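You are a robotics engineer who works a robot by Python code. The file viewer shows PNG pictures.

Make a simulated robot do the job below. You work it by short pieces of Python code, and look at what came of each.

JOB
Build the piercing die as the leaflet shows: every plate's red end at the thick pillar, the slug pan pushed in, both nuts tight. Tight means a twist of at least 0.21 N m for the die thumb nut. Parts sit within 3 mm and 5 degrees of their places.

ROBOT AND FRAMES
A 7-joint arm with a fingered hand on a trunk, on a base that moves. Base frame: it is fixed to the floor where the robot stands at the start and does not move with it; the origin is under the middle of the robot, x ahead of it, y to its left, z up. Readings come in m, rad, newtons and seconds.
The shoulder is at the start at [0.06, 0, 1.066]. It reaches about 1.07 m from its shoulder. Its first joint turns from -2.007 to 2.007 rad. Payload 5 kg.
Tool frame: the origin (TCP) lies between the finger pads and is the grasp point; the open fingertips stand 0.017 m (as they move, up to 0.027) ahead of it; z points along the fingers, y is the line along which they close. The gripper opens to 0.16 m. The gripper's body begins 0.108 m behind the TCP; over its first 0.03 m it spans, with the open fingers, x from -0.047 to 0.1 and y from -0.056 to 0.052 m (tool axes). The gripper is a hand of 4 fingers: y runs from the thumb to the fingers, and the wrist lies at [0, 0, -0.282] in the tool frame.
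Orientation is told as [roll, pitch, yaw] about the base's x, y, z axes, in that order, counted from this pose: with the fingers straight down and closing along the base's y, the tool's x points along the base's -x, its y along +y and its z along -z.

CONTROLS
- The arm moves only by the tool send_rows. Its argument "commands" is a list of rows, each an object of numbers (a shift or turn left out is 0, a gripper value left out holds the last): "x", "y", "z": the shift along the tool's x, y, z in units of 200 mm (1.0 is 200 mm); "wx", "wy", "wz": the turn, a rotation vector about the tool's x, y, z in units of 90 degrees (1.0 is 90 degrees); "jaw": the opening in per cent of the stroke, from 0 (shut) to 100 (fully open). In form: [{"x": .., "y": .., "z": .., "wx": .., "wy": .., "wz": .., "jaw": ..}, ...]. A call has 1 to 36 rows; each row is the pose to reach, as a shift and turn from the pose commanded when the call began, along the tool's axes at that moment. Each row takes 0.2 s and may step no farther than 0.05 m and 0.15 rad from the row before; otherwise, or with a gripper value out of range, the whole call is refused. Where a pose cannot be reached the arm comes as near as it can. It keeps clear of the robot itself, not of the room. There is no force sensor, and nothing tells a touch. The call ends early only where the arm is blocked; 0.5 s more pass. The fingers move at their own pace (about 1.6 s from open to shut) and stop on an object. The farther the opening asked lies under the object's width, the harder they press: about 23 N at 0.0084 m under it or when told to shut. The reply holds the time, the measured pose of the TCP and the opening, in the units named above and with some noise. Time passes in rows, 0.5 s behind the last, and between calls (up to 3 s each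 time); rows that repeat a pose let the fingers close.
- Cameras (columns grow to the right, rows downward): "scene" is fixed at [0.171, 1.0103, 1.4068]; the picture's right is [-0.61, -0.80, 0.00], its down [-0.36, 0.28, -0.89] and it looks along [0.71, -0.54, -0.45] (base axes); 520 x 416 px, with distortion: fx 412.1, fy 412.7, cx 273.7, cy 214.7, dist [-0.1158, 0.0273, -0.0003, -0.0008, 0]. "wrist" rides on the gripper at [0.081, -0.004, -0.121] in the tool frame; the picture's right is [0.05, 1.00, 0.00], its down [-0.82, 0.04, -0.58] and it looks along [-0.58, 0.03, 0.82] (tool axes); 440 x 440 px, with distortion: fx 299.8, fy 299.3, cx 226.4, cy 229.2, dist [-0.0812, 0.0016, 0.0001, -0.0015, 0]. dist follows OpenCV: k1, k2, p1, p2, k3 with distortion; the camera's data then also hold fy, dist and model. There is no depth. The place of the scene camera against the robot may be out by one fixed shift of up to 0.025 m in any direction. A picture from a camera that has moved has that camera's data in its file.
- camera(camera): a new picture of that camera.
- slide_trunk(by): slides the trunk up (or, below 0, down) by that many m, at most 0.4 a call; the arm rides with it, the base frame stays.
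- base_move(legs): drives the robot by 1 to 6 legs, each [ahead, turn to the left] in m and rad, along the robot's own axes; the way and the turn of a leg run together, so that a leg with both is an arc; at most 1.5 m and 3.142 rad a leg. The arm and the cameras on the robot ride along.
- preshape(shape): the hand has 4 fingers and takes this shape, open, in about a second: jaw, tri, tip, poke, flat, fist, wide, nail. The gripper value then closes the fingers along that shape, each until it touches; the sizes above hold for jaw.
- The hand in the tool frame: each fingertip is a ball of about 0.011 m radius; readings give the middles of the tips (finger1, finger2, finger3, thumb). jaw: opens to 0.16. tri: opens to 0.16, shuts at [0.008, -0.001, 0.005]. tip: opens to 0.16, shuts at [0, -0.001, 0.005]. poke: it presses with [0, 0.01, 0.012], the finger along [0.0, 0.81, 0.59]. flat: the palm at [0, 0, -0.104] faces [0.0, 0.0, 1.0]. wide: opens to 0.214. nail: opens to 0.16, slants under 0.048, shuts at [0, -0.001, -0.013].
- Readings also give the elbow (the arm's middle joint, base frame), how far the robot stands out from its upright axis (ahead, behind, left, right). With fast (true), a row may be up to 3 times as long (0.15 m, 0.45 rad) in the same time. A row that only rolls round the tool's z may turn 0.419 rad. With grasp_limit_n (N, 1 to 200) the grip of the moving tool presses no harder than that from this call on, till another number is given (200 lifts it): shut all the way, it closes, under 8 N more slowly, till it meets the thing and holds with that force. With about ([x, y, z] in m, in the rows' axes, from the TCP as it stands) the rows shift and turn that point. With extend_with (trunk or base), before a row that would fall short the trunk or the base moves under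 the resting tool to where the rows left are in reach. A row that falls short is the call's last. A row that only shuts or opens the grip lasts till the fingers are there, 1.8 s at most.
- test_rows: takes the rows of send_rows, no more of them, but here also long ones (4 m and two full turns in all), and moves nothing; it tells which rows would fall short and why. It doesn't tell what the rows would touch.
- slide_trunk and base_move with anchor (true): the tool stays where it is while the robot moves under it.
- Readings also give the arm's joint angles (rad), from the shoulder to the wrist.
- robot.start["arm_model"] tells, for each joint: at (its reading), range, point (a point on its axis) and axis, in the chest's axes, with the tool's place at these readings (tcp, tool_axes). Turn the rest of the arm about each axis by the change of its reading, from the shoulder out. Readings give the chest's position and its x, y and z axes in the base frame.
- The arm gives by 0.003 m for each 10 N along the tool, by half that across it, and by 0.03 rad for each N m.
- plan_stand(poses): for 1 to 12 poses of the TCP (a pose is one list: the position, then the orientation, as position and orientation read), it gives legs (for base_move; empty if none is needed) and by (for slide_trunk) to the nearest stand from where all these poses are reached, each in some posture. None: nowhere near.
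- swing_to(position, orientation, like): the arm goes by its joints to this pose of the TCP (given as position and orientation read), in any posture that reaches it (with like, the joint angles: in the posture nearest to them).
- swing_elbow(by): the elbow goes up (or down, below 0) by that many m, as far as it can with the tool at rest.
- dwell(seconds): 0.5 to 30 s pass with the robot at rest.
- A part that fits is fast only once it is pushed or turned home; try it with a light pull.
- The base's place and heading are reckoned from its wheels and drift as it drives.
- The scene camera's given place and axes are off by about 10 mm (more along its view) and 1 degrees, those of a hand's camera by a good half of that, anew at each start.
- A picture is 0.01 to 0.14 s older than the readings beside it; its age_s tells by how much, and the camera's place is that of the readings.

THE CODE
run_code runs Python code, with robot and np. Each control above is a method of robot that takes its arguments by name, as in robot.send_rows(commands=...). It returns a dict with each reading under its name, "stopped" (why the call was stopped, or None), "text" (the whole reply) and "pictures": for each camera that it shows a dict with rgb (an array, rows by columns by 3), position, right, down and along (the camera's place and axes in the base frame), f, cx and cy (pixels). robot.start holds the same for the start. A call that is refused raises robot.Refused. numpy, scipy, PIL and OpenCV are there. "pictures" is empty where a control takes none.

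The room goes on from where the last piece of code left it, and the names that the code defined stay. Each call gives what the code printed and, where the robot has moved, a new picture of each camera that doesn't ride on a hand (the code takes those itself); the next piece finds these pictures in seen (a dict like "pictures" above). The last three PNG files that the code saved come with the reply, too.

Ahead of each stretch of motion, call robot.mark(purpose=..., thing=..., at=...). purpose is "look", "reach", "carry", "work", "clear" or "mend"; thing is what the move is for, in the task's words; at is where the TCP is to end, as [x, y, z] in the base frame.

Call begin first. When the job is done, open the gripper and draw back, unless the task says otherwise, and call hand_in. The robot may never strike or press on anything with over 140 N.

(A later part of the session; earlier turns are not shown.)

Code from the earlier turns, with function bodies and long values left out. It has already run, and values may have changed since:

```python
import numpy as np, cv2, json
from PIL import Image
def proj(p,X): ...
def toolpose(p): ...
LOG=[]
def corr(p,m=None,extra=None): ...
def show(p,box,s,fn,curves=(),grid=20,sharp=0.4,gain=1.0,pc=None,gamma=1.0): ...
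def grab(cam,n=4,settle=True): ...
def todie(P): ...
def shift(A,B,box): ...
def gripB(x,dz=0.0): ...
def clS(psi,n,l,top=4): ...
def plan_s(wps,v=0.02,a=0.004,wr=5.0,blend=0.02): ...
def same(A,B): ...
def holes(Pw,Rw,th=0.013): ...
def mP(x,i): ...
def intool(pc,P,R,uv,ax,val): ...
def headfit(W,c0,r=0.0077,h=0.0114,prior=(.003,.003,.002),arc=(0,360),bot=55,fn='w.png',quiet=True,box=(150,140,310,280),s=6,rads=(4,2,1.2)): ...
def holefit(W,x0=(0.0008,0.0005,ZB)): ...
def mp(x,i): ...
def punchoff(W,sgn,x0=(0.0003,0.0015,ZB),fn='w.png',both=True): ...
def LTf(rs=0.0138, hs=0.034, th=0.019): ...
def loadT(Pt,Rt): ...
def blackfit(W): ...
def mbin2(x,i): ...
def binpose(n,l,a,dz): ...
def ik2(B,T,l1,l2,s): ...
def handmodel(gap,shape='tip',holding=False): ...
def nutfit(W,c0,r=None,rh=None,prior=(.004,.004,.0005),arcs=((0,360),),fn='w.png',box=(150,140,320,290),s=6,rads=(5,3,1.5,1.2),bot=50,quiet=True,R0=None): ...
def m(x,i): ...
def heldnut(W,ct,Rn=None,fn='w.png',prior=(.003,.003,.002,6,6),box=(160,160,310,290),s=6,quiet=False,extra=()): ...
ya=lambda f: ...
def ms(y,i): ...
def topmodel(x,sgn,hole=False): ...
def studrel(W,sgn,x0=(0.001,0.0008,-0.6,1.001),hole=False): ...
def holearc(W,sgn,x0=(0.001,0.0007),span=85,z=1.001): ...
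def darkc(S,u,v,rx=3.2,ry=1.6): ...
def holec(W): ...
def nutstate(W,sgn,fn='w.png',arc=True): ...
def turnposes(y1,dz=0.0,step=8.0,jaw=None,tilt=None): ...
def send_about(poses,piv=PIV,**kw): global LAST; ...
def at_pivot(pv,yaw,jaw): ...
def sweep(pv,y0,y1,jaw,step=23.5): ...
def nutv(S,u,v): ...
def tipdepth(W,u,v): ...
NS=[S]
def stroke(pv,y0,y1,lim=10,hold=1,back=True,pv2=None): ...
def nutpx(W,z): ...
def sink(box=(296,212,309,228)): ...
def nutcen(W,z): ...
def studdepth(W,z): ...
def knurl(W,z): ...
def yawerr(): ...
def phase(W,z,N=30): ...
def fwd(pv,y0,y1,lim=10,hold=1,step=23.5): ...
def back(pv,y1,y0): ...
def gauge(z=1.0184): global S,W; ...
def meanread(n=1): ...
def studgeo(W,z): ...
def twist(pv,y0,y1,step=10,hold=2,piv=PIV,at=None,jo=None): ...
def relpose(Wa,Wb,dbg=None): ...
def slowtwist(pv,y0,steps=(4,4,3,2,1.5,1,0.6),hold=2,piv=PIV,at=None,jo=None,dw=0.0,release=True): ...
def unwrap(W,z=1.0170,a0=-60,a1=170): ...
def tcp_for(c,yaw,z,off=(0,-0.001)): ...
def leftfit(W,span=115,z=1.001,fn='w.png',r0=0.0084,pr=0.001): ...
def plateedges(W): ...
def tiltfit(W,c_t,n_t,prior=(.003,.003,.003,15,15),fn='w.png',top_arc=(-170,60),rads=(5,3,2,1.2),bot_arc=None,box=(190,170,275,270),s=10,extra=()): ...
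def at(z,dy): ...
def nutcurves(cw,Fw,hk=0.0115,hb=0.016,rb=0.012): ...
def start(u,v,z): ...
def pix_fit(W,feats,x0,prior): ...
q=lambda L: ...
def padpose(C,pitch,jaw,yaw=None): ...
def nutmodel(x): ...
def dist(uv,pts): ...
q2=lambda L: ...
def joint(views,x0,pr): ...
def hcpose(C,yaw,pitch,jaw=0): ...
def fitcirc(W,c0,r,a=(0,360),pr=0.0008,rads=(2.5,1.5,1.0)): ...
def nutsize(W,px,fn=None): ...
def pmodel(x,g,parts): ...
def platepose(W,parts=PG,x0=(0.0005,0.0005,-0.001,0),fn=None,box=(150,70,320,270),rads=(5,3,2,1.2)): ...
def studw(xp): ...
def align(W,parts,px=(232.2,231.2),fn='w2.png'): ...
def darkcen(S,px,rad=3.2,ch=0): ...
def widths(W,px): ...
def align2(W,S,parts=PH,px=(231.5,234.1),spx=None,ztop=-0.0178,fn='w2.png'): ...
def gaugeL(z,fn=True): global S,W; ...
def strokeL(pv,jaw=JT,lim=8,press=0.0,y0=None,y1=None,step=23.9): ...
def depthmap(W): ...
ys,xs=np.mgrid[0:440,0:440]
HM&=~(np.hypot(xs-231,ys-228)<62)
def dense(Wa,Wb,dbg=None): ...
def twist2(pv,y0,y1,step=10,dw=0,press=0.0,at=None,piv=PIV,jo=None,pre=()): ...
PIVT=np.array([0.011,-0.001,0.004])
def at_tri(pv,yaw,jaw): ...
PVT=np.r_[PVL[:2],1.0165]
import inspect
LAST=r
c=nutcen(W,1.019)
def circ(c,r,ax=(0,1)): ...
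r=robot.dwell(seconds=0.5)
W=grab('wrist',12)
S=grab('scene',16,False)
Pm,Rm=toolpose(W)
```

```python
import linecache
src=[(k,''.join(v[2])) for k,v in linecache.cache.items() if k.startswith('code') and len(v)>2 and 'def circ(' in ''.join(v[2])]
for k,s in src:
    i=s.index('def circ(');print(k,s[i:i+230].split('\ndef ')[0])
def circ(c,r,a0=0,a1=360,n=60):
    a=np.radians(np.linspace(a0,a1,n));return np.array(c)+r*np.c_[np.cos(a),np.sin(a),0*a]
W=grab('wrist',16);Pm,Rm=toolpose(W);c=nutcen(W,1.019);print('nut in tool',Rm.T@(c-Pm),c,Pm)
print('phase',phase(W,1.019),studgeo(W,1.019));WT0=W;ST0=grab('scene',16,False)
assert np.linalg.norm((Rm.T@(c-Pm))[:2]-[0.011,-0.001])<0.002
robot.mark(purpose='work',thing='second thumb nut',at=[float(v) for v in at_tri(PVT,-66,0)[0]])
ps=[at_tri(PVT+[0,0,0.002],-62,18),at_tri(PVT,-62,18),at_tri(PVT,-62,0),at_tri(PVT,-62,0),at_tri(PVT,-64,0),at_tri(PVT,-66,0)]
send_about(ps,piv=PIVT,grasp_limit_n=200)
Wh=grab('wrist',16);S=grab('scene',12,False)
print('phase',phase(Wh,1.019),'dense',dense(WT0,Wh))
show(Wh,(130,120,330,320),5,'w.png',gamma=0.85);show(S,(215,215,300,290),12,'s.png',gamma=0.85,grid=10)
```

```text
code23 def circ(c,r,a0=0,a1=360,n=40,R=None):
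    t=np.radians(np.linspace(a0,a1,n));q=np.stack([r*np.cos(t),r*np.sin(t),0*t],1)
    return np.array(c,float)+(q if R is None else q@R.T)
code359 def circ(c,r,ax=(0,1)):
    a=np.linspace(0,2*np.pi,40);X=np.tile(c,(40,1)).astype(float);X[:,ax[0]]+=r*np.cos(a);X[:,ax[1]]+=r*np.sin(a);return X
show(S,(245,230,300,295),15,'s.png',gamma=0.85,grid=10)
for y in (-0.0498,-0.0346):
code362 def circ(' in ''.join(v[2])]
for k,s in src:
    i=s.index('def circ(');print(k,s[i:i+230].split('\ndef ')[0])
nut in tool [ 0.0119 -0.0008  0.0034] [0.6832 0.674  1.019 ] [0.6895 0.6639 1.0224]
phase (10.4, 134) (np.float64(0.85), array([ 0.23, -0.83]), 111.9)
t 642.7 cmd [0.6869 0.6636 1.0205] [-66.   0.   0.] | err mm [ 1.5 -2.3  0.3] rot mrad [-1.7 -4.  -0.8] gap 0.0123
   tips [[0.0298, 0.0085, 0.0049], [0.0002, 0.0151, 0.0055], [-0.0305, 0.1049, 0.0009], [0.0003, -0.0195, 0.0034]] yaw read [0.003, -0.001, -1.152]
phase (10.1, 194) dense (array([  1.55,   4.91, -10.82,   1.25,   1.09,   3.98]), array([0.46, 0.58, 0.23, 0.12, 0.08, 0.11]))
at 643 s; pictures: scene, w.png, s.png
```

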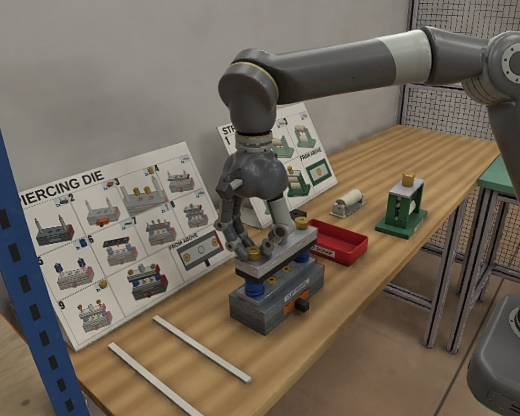

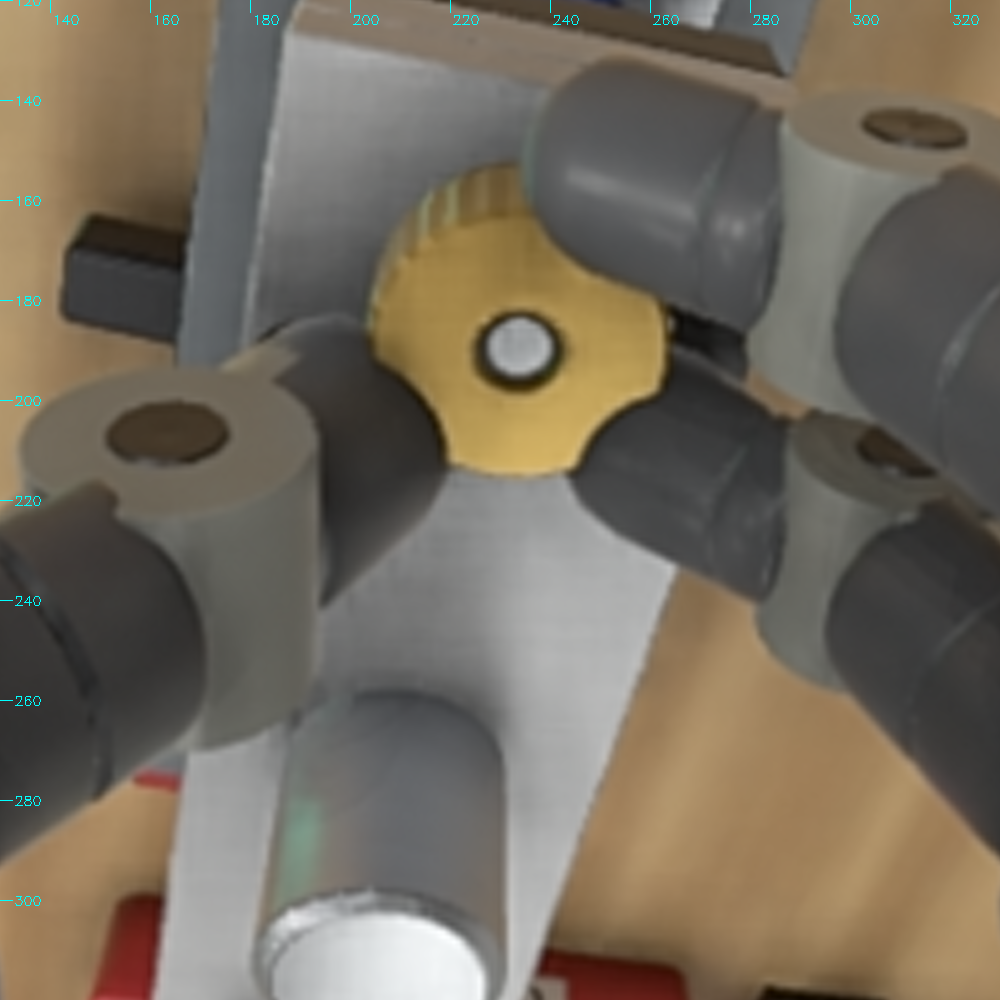

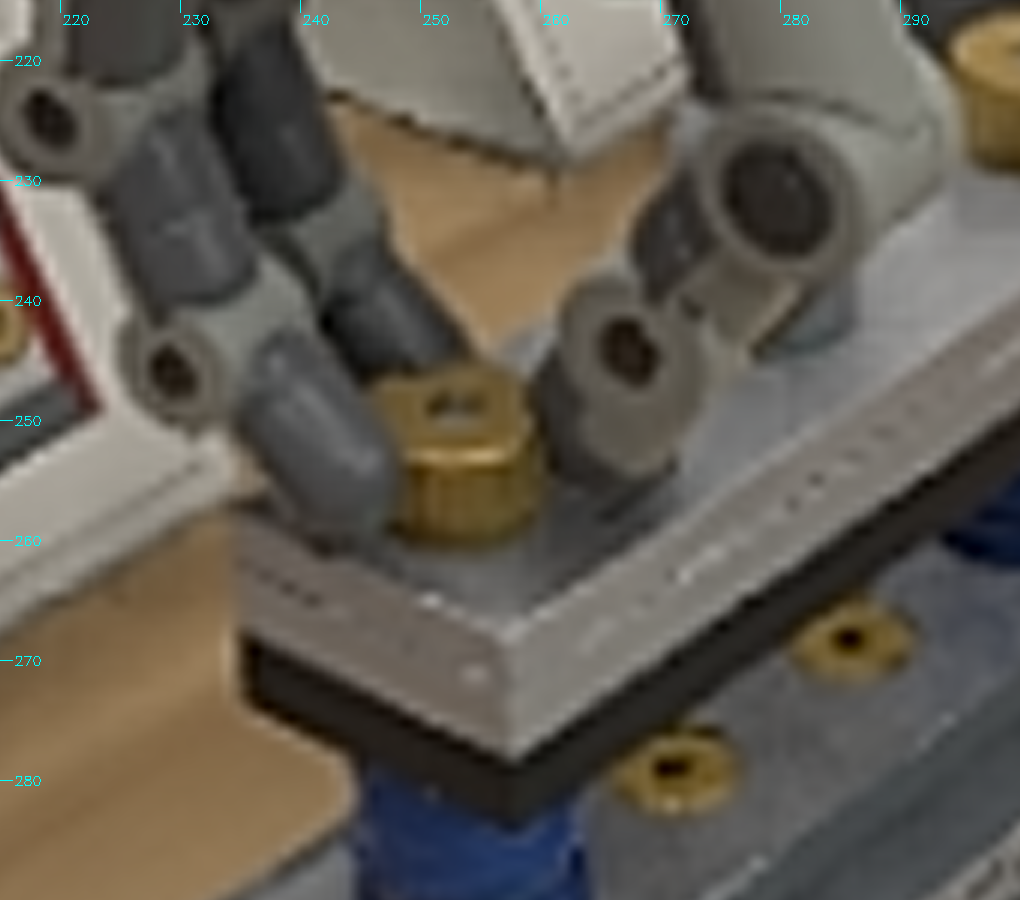

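```python
def circ(c,r,a0=0,a1=360,n=40,R=None):
    t=np.radians(np.linspace(a0,a1,n));q=np.stack([r*np.cos(t),r*np.sin(t),0*t],1)
    return np.array(c,float)+(q if R is None else q@R.T)
s=inspect.getsource(dense).replace('def dense(Wa,Wb,dbg=None)','def dense2(Wa,Wb,dbg=None)').replace(";x=np.zeros(6)",";P1,R1=toolpose(Wb);x=np.r_[Rot.from_matrix(R1@R0.T).as_rotvec(),P1-P0]*1000;print('   from the readings',np.round(x,2))")
exec(s)
print(dense2(WT0,Wh,'d.png'))
def sil(pc,c,r):
    d=c-pc['position'];d/=np.linalg.norm(d);a=np.cross(d,[0.3,0.9,0.1]);a/=np.linalg.norm(a);b=np.cross(d,a)
    t=np.linspace(0,2*np.pi,50);return c+r*(np.cos(t)[:,None]*a+np.sin(t)[:,None]*b)
def tipov(W,tips,S=None):
    Pm,Rm=toolpose(W);pc=corr(W if S is None else S)
    return [sil(pc,Pm+Rm@np.array(tips[i]),r) for i,r in((0,.011),(1,.011),(3,.013))]
t0=[[0.0296,0.0316,0.006],[-0.0001,0.0309,0.0066],0,[0.0007,-0.0344,0.0038]];t1=LAST['fingertips']
a=show(WT0,(130,120,330,250),5,None,tipov(WT0,t0),gamma=0.85);b=show(Wh,(130,120,330,250),5,None,tipov(Wh,t1),gamma=0.85)
Image.fromarray(np.vstack([a,b])).save('w.png')
a=show(ST0,(215,225,300,275),12,None,tipov(WT0,t0,ST0)+[circ(c,0.015)],gamma=0.85);b=show(S,(215,225,300,275),12,None,tipov(Wh,t1,S)+[circ(c,0.015)],gamma=0.85)
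Image.fromarray(np.vstack([a,b])).save('s.png')
for L in LOG[-60:]:
    d=L[4];print(d['t'],np.round(L[0][2],4),L[1][0],d['finger_gap'],end=' | ')
```

```text
from the readings [ -1.41  -1.61 -71.47  -1.09  -2.59  -1.64]
(array([  0.49,  -0.96, -70.87,  -0.5 ,  -1.25,  -1.51]), array([0.25, 0.3 , 0.12, 0.06, 0.04, 0.05]))
481.2 1.0019 -76.0 0.0217 | 482.9 1.0019 -76.0 0.0387 | 485.9 1.0019 -92.1 0.0217 | 487.9 1.0019 -92.1 0.0382 | 490.4 1.0094 -92.1 0.0206 | 491.2 1.0124 -92.1 0.0201 | 492.8 1.0124 -92.1 0.0381 | 497.7 0.9 -243.0 0.0381 | 498.9 0.866 -243.0 0.0381 | 501.2 0.8618 -243.0 0.0233 | 502.7 0.9048 -243.0 0.0233 | 509.3 1.038 -18.0 0.0237 | 510.5 1.0205 -18.0 0.0237 | 512.1 1.0045 -18.0 0.0235 | 513.6 1.013 -18.0 0.0471 | 514.5 1.018 -18.0 0.0436 | 517.6 1.0308 -106.5 0.0436 | 518.9 1.01 -106.5 0.042 | 521.2 1.0097 -106.5 0.0178 | 522.3 1.0157 -106.5 0.0157 | 523.2 1.0187 -106.5 0.0153 | 526.1 1.013 -75.0 0.0146 | 527.1 1.007 -75.0 0.0146 | 529.5 1.008 -75.0 0.0393 | 530.7 1.0045 -75.0 0.0398 | 533.0 1.002 -75.0 0.0195 | 535.7 0.999 -75.0 0.026 | 537.8 1.0195 -75.0 0.0183 | 538.9 1.0165 -75.0 0.0156 | 542.2 0.89 -90.0 0.0397 | 543.8 0.8608 -90.0 0.0397 | 545.9 0.859 -90.0 0.0264 | 547.3 0.884 -90.0 0.0247 | 550.6 1.0245 -75.0 0.0247 | 551.4 1.0193 -75.0 0.0247 | 552.4 1.0168 -75.0 0.0247 | 553.4 1.0133 -75.0 0.0243 | 556.2 1.003 -18.0 0.0385 | 560.9 1.002 -18.0 0.0383 | 565.4 1.002 -18.0 0.0387 | 569.8 1.002 -18.0 0.0374 | 574.6 1.002 -18.0 0.0378 | 579.0 1.002 -18.0 0.0376 | 583.5 1.002 -18.0 0.0377 | 588.0 1.002 -18.0 0.0378 | 592.4 1.0015 -18.0 0.0386 | 597.0 1.0015 -18.0 0.0381 | 601.5 1.001 -18.0 0.0379 | 606.0 1.001 -18.0 0.0387 | 610.8 1.001 -18.0 0.0377 | 614.9 1.001 -18.0 0.0383 | 619.5 1.0005 -18.0 0.038 | 624.2 1.0005 -18.0 0.0385 | 627.1 1.0005 -113.5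 0.018 | 629.7 1.0005 -18.0 0.0386 | 632.5 1.0005 -58.0 0.0217 | 634.6 1.0005 -58.0 0.0386 | 635.7 1.0505 -62.0 0.096 | 638.6 1.0225 -62.0 0.0615 | 642.7 1.0205 -66.0 0.0123 |
at 643 s; pictures: d.png, w.png, s.png
```

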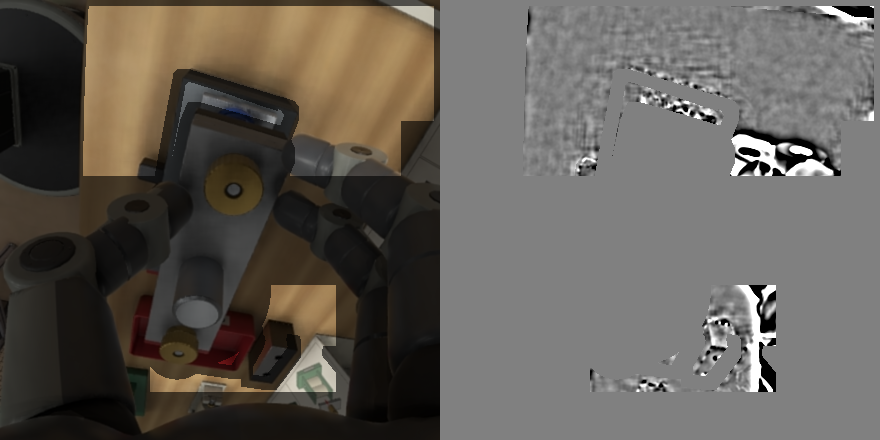

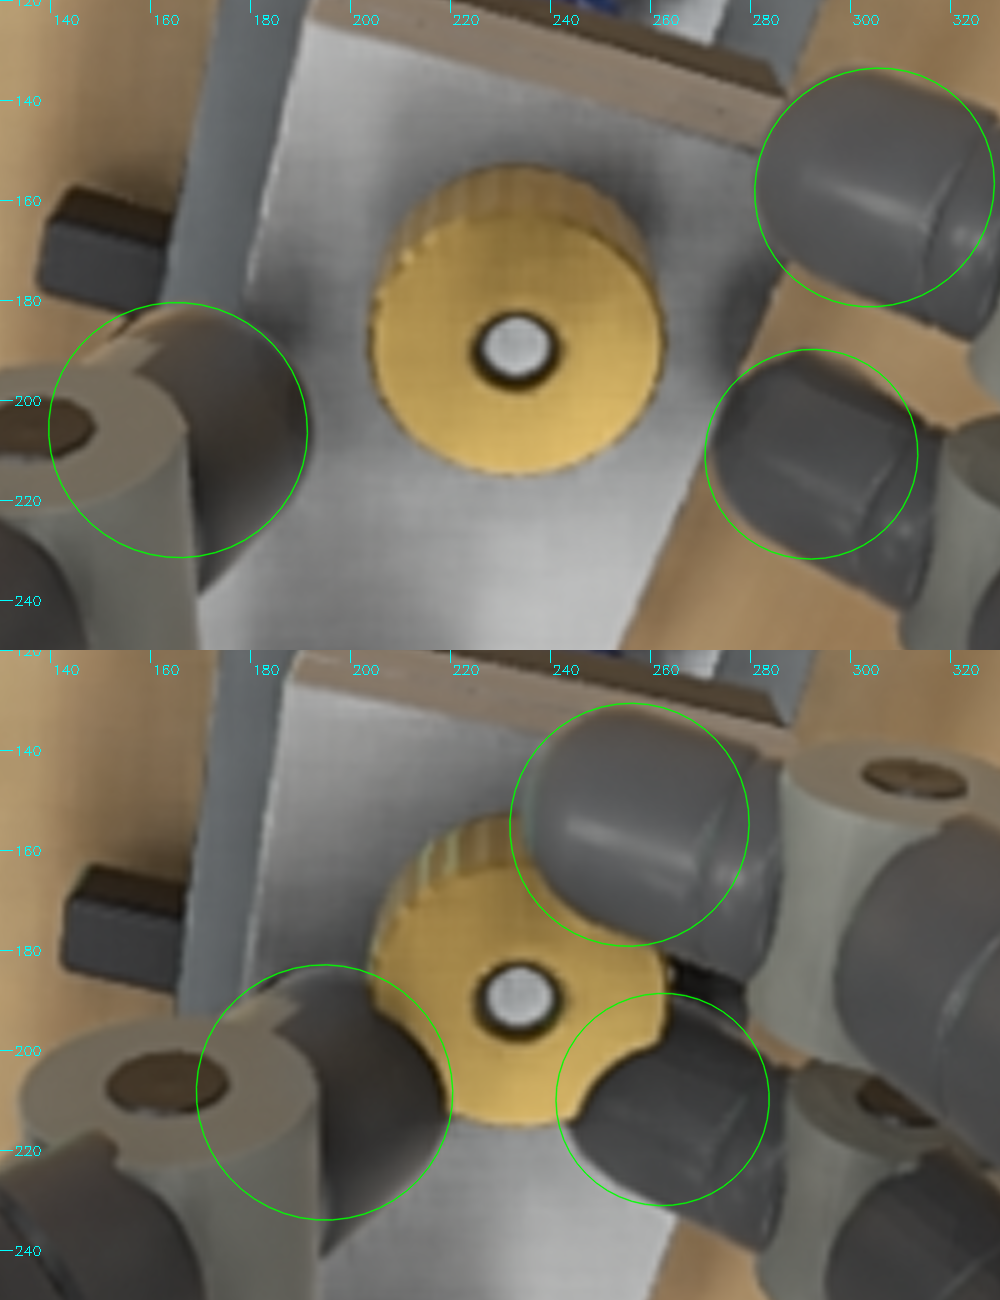

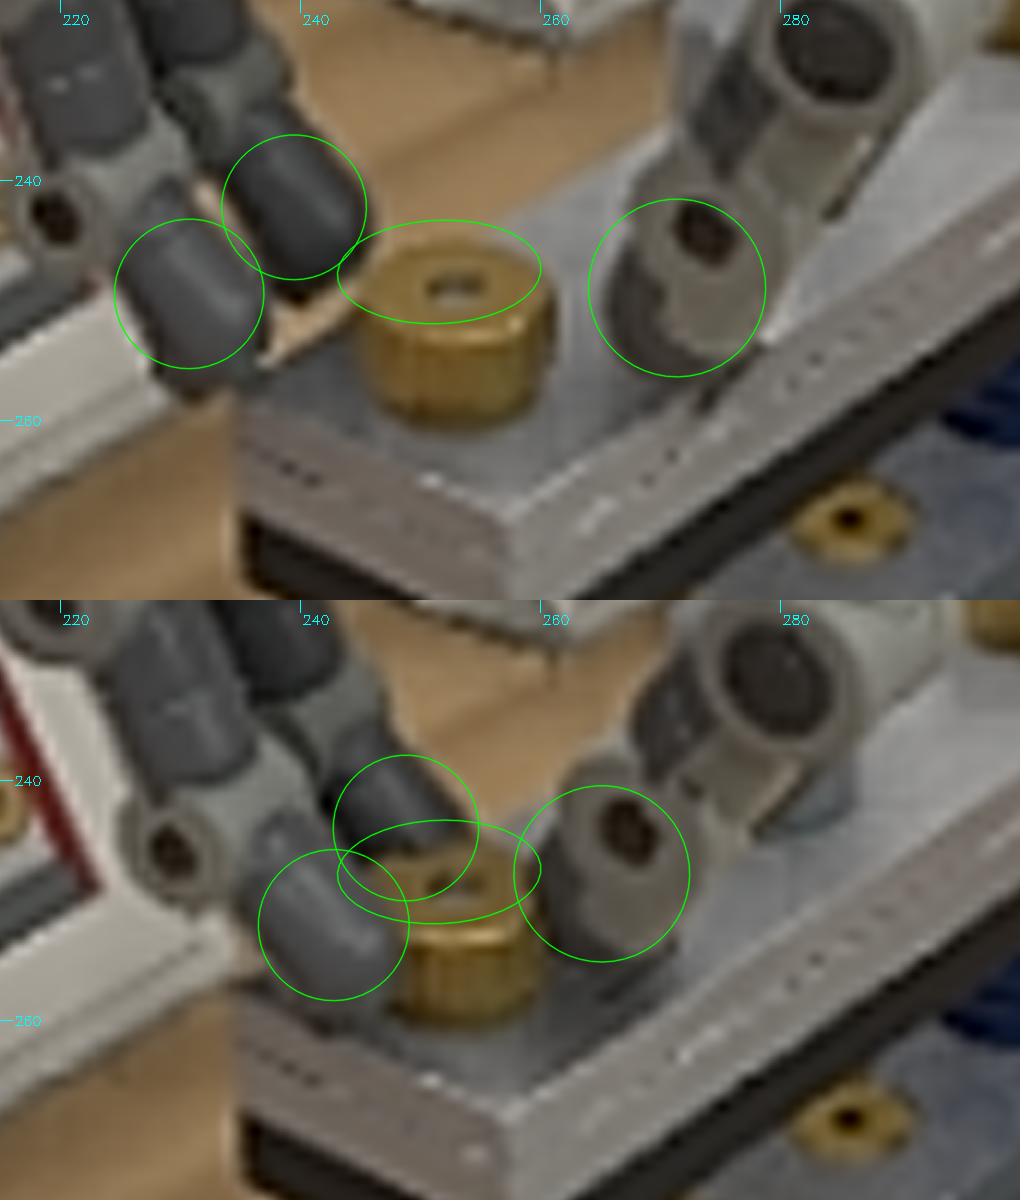

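```python
HM0=HM.copy();HM=HM&~((xs>225)&(ys>118)&(ys<200))
robot.mark(purpose='work',thing='second thumb nut',at=[float(v) for v in at_tri(PVT,-90,0)[0]])
Wprev=Wh
ps=[at_tri(PVT,y,0) for y in(-74,-82,-90)]
r=send_about(ps,piv=PIVT,grasp_limit_n=200);print(list(r['pictures']))
Wh=grab('wrist',16,False);S=grab('scene',12,False)
print('phase',phase(Wh,1.019),studgeo(Wh,1.019))
print('die',shift(NS[0],S,(228,290,300,335)),shift(NS[0],S,(296,280,326,315)))
print('dense',dense2(Wprev,Wh),'commanded',np.radians(-24)*1000)
show(Wh,(130,120,330,320),5,'w.png',gamma=0.85);show(S,(215,215,300,290),12,'s.png',gamma=0.85,grid=10)
```

```text
t 644.2 cmd [0.6825 0.6622 1.0205] [-90.   0.   0.] | err mm [-1.1  0.3 -0.5] rot mrad [ 1.1 -2.3  6.6] gap 0.011
   tips [[0.0294, 0.0062, 0.0036], [0.0002, 0.0151, 0.0055], [-0.0305, 0.1049, 0.0009], [-0.0001, -0.018, 0.0031]] yaw read [0.003, 0.002, -1.563]
[]
phase (5.4, 84) (np.float64(0.75), array([ 0.11, -0.76]), 111.2)
die (array([ 0.03, -0.06]), 0.993) (array([-0.09,  0.01]), 0.995)
   from the readings [   4.08    1.52 -411.46   -7.01    1.17   -0.75]
dense (array([  -0.8 ,   14.36, -413.31,   -3.35,    0.15,    0.82]), array([0.31, 0.52, 0.22, 0.1 , 0.06, 0.11])) commanded -418.8790204786391
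at 644 s; pictures: scene, w.png, s.png
```

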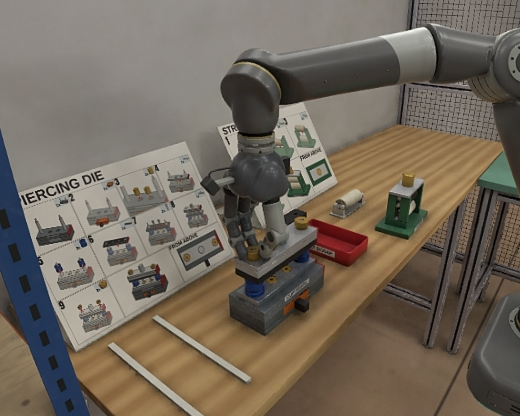

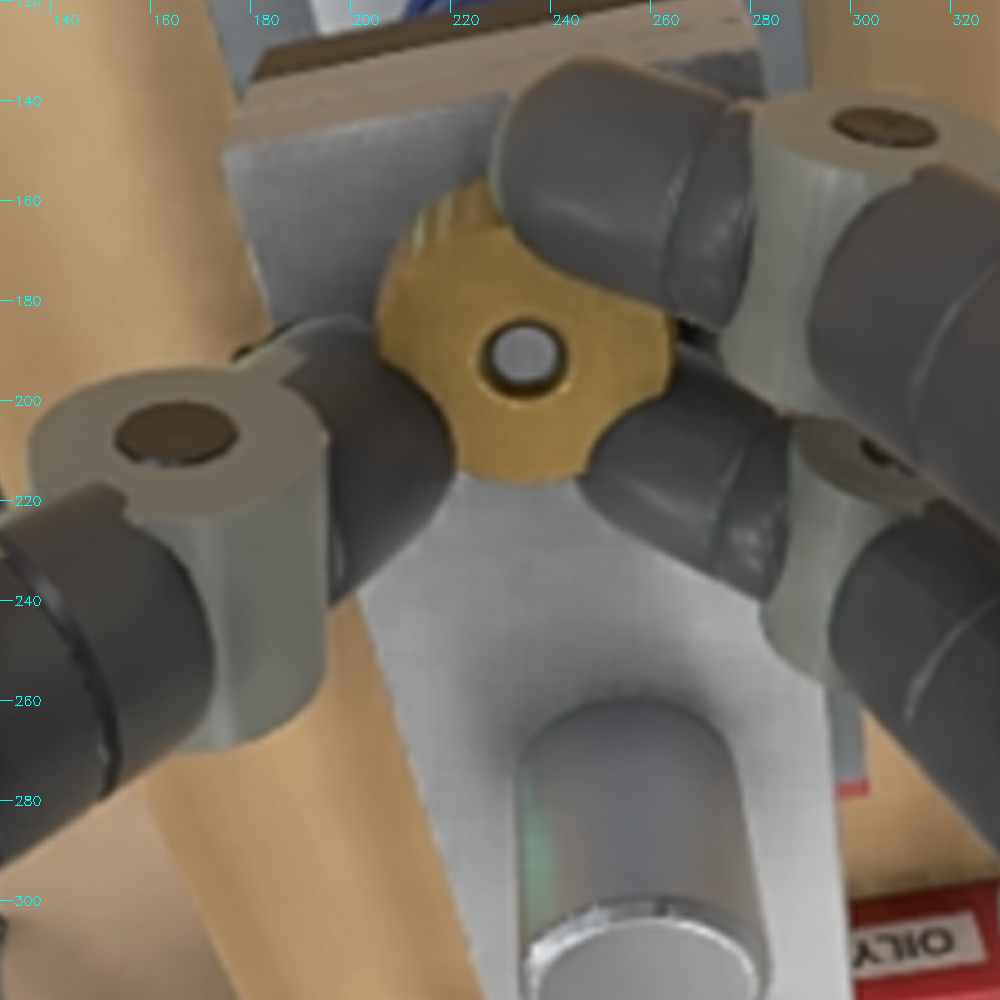

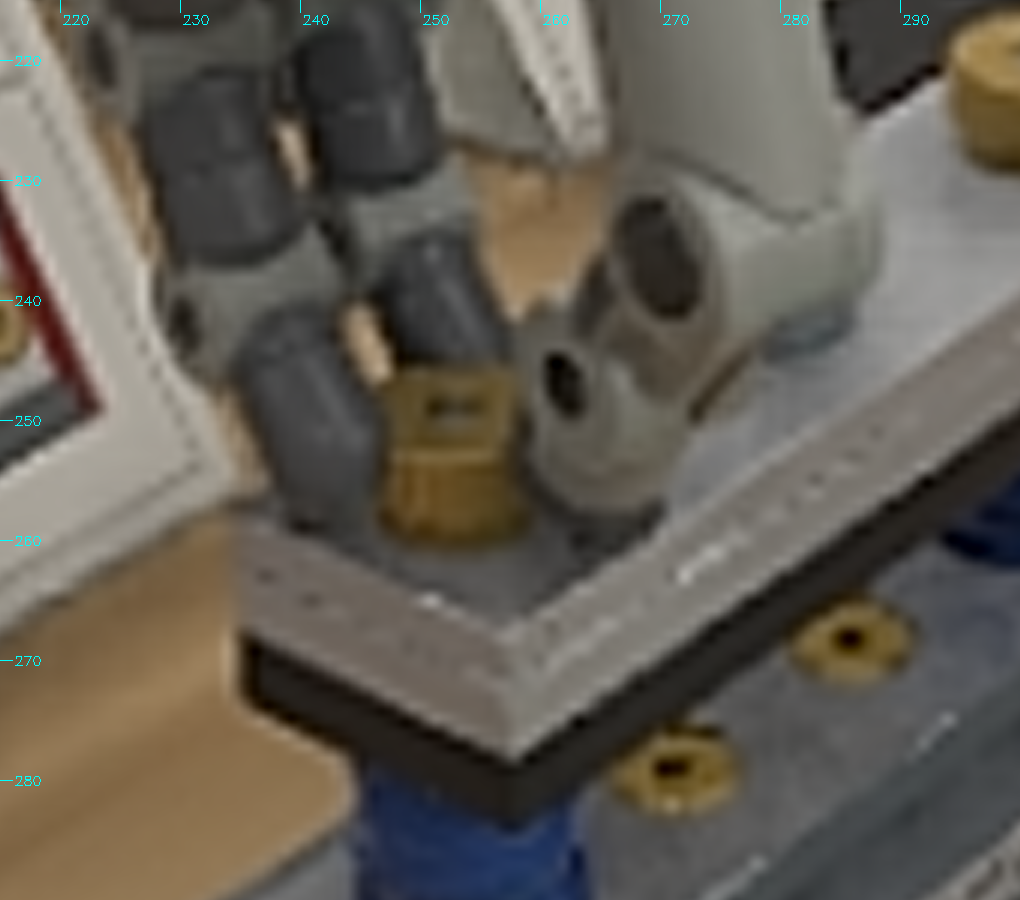

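```python
Wh2=grab('wrist',16,False);print('still held',dense(Wh,Wh2)[0])
send_about([at_tri(PVT,-90,24)],piv=PIVT);Wo=grab('wrist',16,False)
x,sd=dense(Wh2,Wo,'d.png');print('held -> open',x,sd,'N m',-x[2]/30)
print('phase',phase(Wo,1.019),studgeo(Wo,1.019))
a=show(Wh2,(170,135,300,235),7,None,gamma=0.85);b=show(Wo,(170,135,300,235),7,None,gamma=0.85);Image.fromarray(np.vstack([a,b])).save('w.png')
```

```text
still held [-0.    0.03 -0.04  0.01  0.    0.  ]
t 646.2 cmd [0.6825 0.6622 1.0205] [-90.   0.   0.] | err mm [-0.7 -3.4  1.2] rot mrad [ 1.3 -1.5 -1. ] gap 0.0378
   tips [[0.0301, 0.03, 0.0057], [-0.0001, 0.0299, 0.0069], [-0.0301, 0.1259, -0.0146], [-0.0003, -0.0331, 0.003]] yaw read [0.003, 0.005, -1.57]
held -> open [ 0.45 -0.73 -6.02  0.07 -1.57  0.87] [0.13 0.33 0.16 0.06 0.03 0.05] N m 0.20066666666666666
phase (1.9, 60) (np.float64(0.9), array([ 0.07, -0.85]), 116.3)
at 646 s; pictures: scene, d.png, w.png
```

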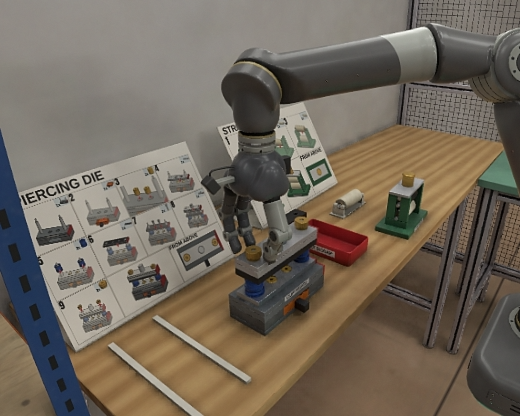

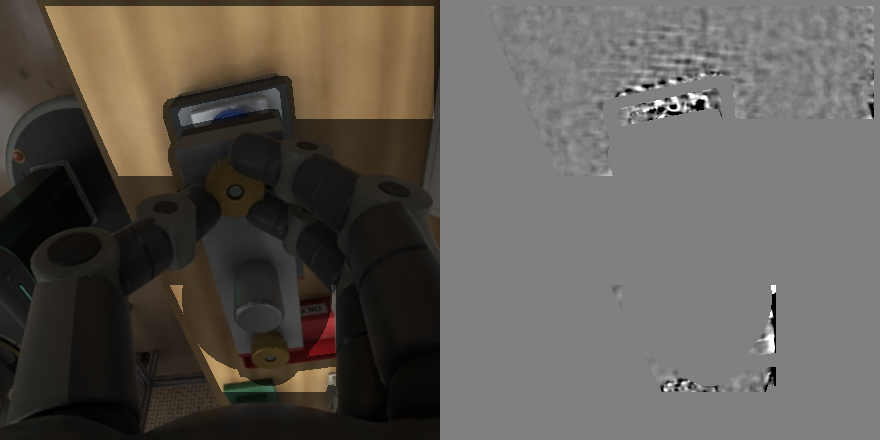

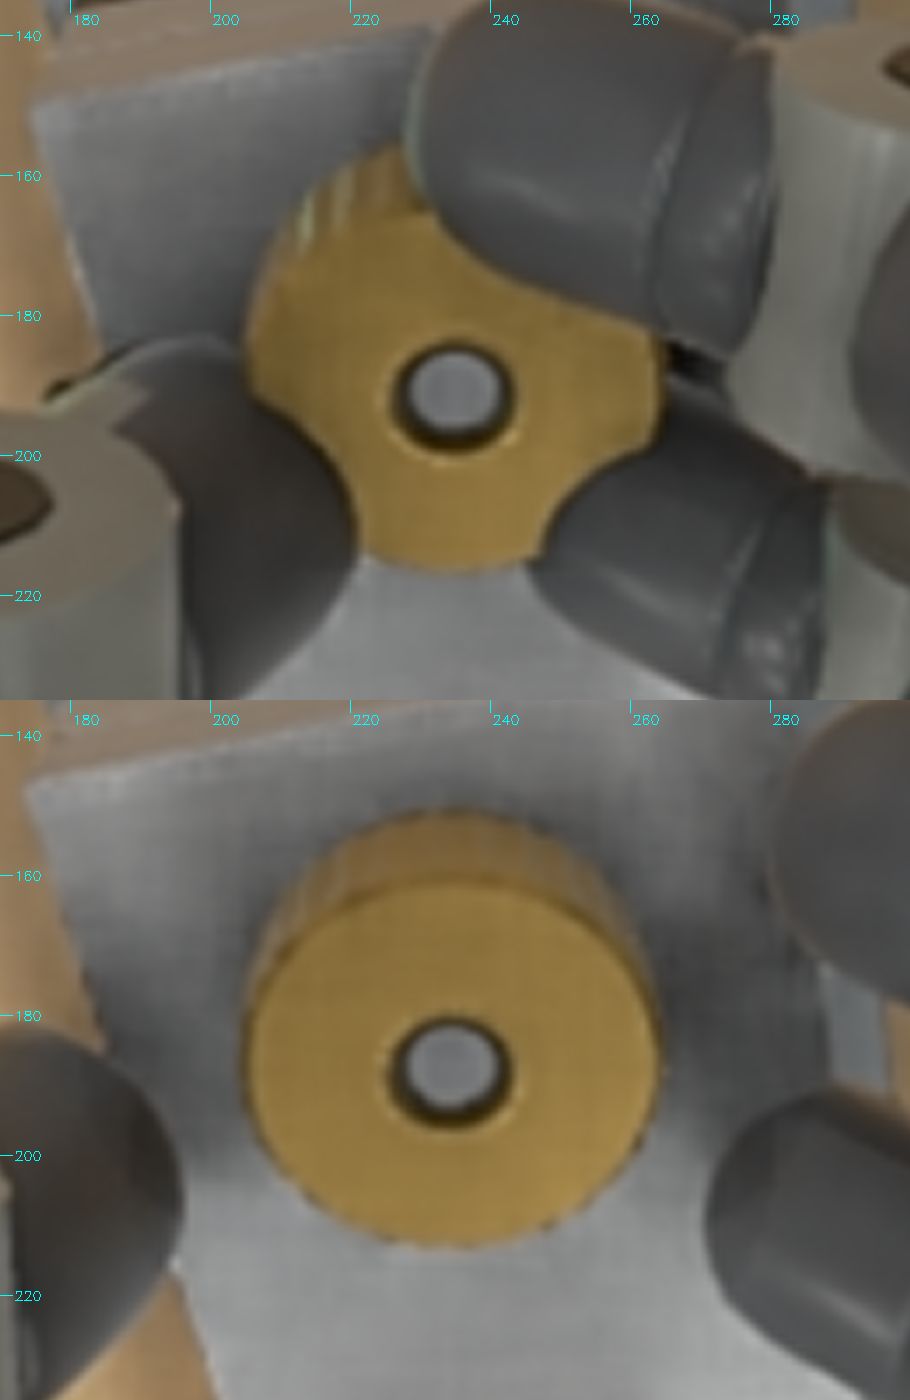

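```python
robot.mark(purpose='work',thing='second thumb nut',at=[float(v) for v in at_tri(PVT,-62,24)[0]])
send_about([at_tri(PVT,y,24) for y in(-76,-62)],piv=PIVT)
W=grab('wrist',24);WT1=W;Pm,Rm=toolpose(W);c=nutcen(W,1.019);print('nut in tool',Rm.T@(c-Pm))
print('phase now',phase(W,1.019),'before',phase(WT0,1.019),studgeo(W,1.019))
a=show(WT0,(190,140,280,220),10,None,gamma=0.85,sharp=0.8);b=show(W,(190,140,280,220),10,None,gamma=0.85,sharp=0.8);Image.fromarray(np.vstack([a,b])).save('w.png')
import matplotlib;matplotlib.use('Agg');import matplotlib.pyplot as plt
plt.figure(figsize=(10,4))
for w_,l in((WT0,'before'),(W,'after')): plt.plot(*knurl(w_,1.019),label=l)
plt.legend();plt.grid();plt.savefig('p.png');plt.close()
```

```text
Traceback (most recent call last):
  File "code366", line 2, in <module>
    send_about([at_tri(PVT,y,24) for y in(-76,-62)],piv=PIVT)
    ~~~~~~~~~~^^^^^^^^^^^^^^^^^^^^^^^^^^^^^^^^^^^^^^^^^^^^^^^
  File "code272", line 9, in send_about
    r=robot.send_rows(commands=rows,about=[float(v) for v in piv],**kw);LAST=r
Refused: row 1 steps farther than a row can; nothing moved
at 646 s; pictures: scene
```

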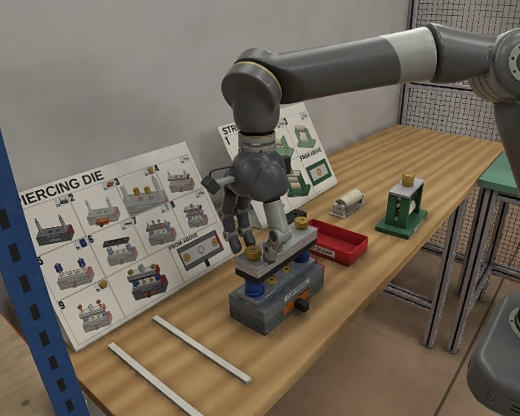

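```python
send_about([at_tri(PVT,y,24) for y in(-83,-76,-69,-62)],piv=PIVT)
W=grab('wrist',24);WT1=W;Pm,Rm=toolpose(W);c=nutcen(W,1.019);print('nut in tool',Rm.T@(c-Pm))
print('phase now',phase(W,1.019),'before',phase(WT0,1.019),studgeo(W,1.019))
a=show(WT0,(190,140,280,220),10,None,gamma=0.85,sharp=0.8);b=show(W,(190,140,280,220),10,None,gamma=0.85,sharp=0.8);Image.fromarray(np.vstack([a,b])).save('w.png')
def plotk(Ws,fn='p.png'):
    im=np.full((360,1100,3),255,np.uint8)
    for w_,col in zip(Ws,[(255,0,0),(0,0,255),(0,160,0),(0,0,0)]):
        A,k_=knurl(w_,1.019);A0=round(knurl(Ws[0],1.019)[0][0]);cv2.polylines(im,[np.c_[(A-A0)*10,180-k_*25].astype(np.int32)],False,col,2,cv2.LINE_AA)
    for x in range(0,1100,120): cv2.line(im,(x,0),(x,360),(200,200,200))
    Image.fromarray(im).save(fn)
plotk([WT0,W])
```

```text
t 647.5 cmd [0.6875 0.664  1.0205] [-62.   0.   0.] | err mm [ 0.3 -1.3  0.4] rot mrad [ 2.3 -1.5  2.5] gap 0.0378
   tips [[0.0301, 0.03, 0.0057], [-0.0001, 0.0299, 0.0069], [-0.0301, 0.1259, -0.0146], [-0.0003, -0.0331, 0.003]] yaw read [0.001, 0.003, -1.076]
nut in tool [ 0.0122 -0.0006  0.0019]
phase now (4.0, 203) before (10.4, 134) (np.float64(0.75), array([ 0.34, -0.75]), 111.0)
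at 647 s; pictures: scene, w.png, p.png
```

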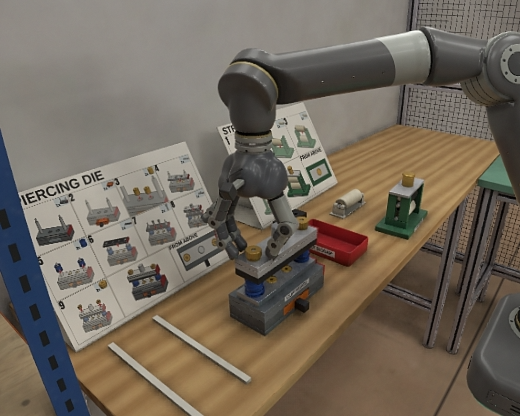

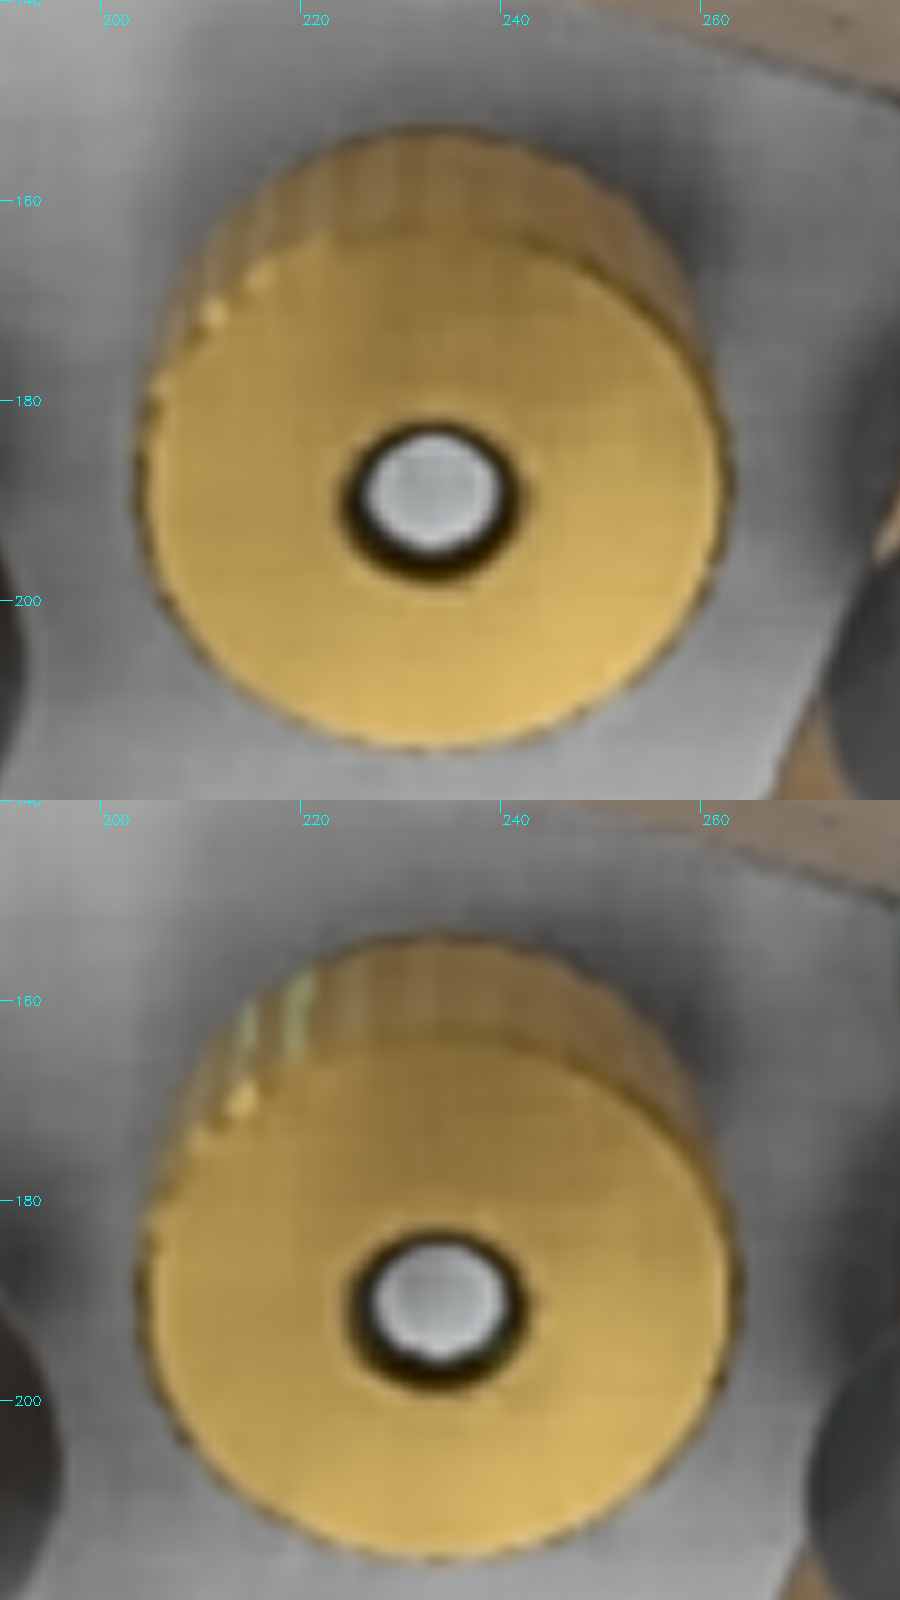

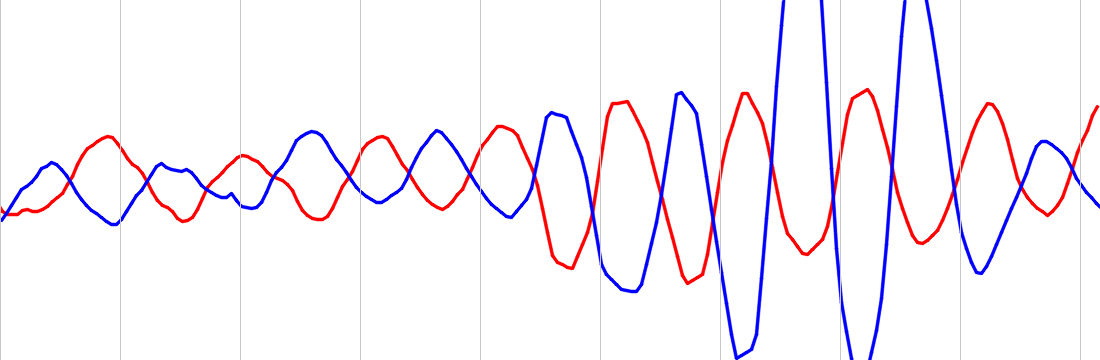

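```python
def tristroke(pv,y0,y1,n,back=True,Wref=None):
    robot.mark(purpose='work',thing=THING,at=[float(v) for v in at_tri(pv,y1,0)[0]])
    ps=[at_tri(pv,y0,0),at_tri(pv,y0,0)]+[at_tri(pv,y0+(y1-y0)*i/n,0) for i in range(1,n+1)]
    kw=dict(fast=True) if abs(y1-y0)/n>8.5 else {}
    send_about(ps,piv=PIVT,grasp_limit_n=200,**kw);Wh=grab('wrist',16,False)
    send_about([at_tri(pv,y1,24)],piv=PIVT);Wo=grab('wrist',16,False)
    x,sd=dense(Wh,Wo,'d.png');print('   held -> open',x,sd,'=> N m',round(-x[2]/30,3),'phase',phase(Wo,1.019))
    S=grab('scene',10,False);print('   die',shift(NS[0],S,(228,290,300,335)),shift(NS[0],S,(296,280,326,315)))
    a=show(Wh,(170,135,300,235),7,None,gamma=0.85);b=show(Wo,(170,135,300,235),7,None,gamma=0.85);Image.fromarray(np.vstack([a,b])).save('w.png')
    return Wh,Wo
THING='second thumb nut'
Wo90=Wo
Wh,Wo=tristroke(PVT,-62,-90,2)
plotk([Wo90,Wo])
```

```text
t 649.5 cmd [0.6825 0.6622 1.0205] [-90.   0.   0.] | err mm [-0.1 -0.8 -0.9] rot mrad [ 0.5 -0.4 -9.5] gap 0.0125
   tips [[0.0301, 0.0079, 0.0042], [0.0, 0.0145, 0.0063], [-0.0299, 0.1135, -0.0061], [-0.0003, -0.0173, 0.003]] yaw read [0.001, 0.0, -1.577]
t 650.9 cmd [0.6825 0.6622 1.0205] [-90.   0.   0.] | err mm [-0.9 -0.5 -0.3] rot mrad [-1.3 -0.9 -0.5] gap 0.0385
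   tips [[0.0297, 0.0303, 0.0063], [0.0, 0.0292, 0.0061], [-0.0293, 0.1212, -0.0121], [0.0007, -0.032, 0.0035]] yaw read [0.001, 0.0, -1.571]
   held -> open [-0.27 -1.44  7.87  0.46  1.13  0.18] [0.13 0.35 0.16 0.07 0.03 0.05] => N m -0.262 phase (11.8, 55)
   die (array([0.01, 0.02]), 0.993) (array([-0.12,  0.03]), 0.996)
at 651 s; pictures: scene, d.png, w.png, p.png
```

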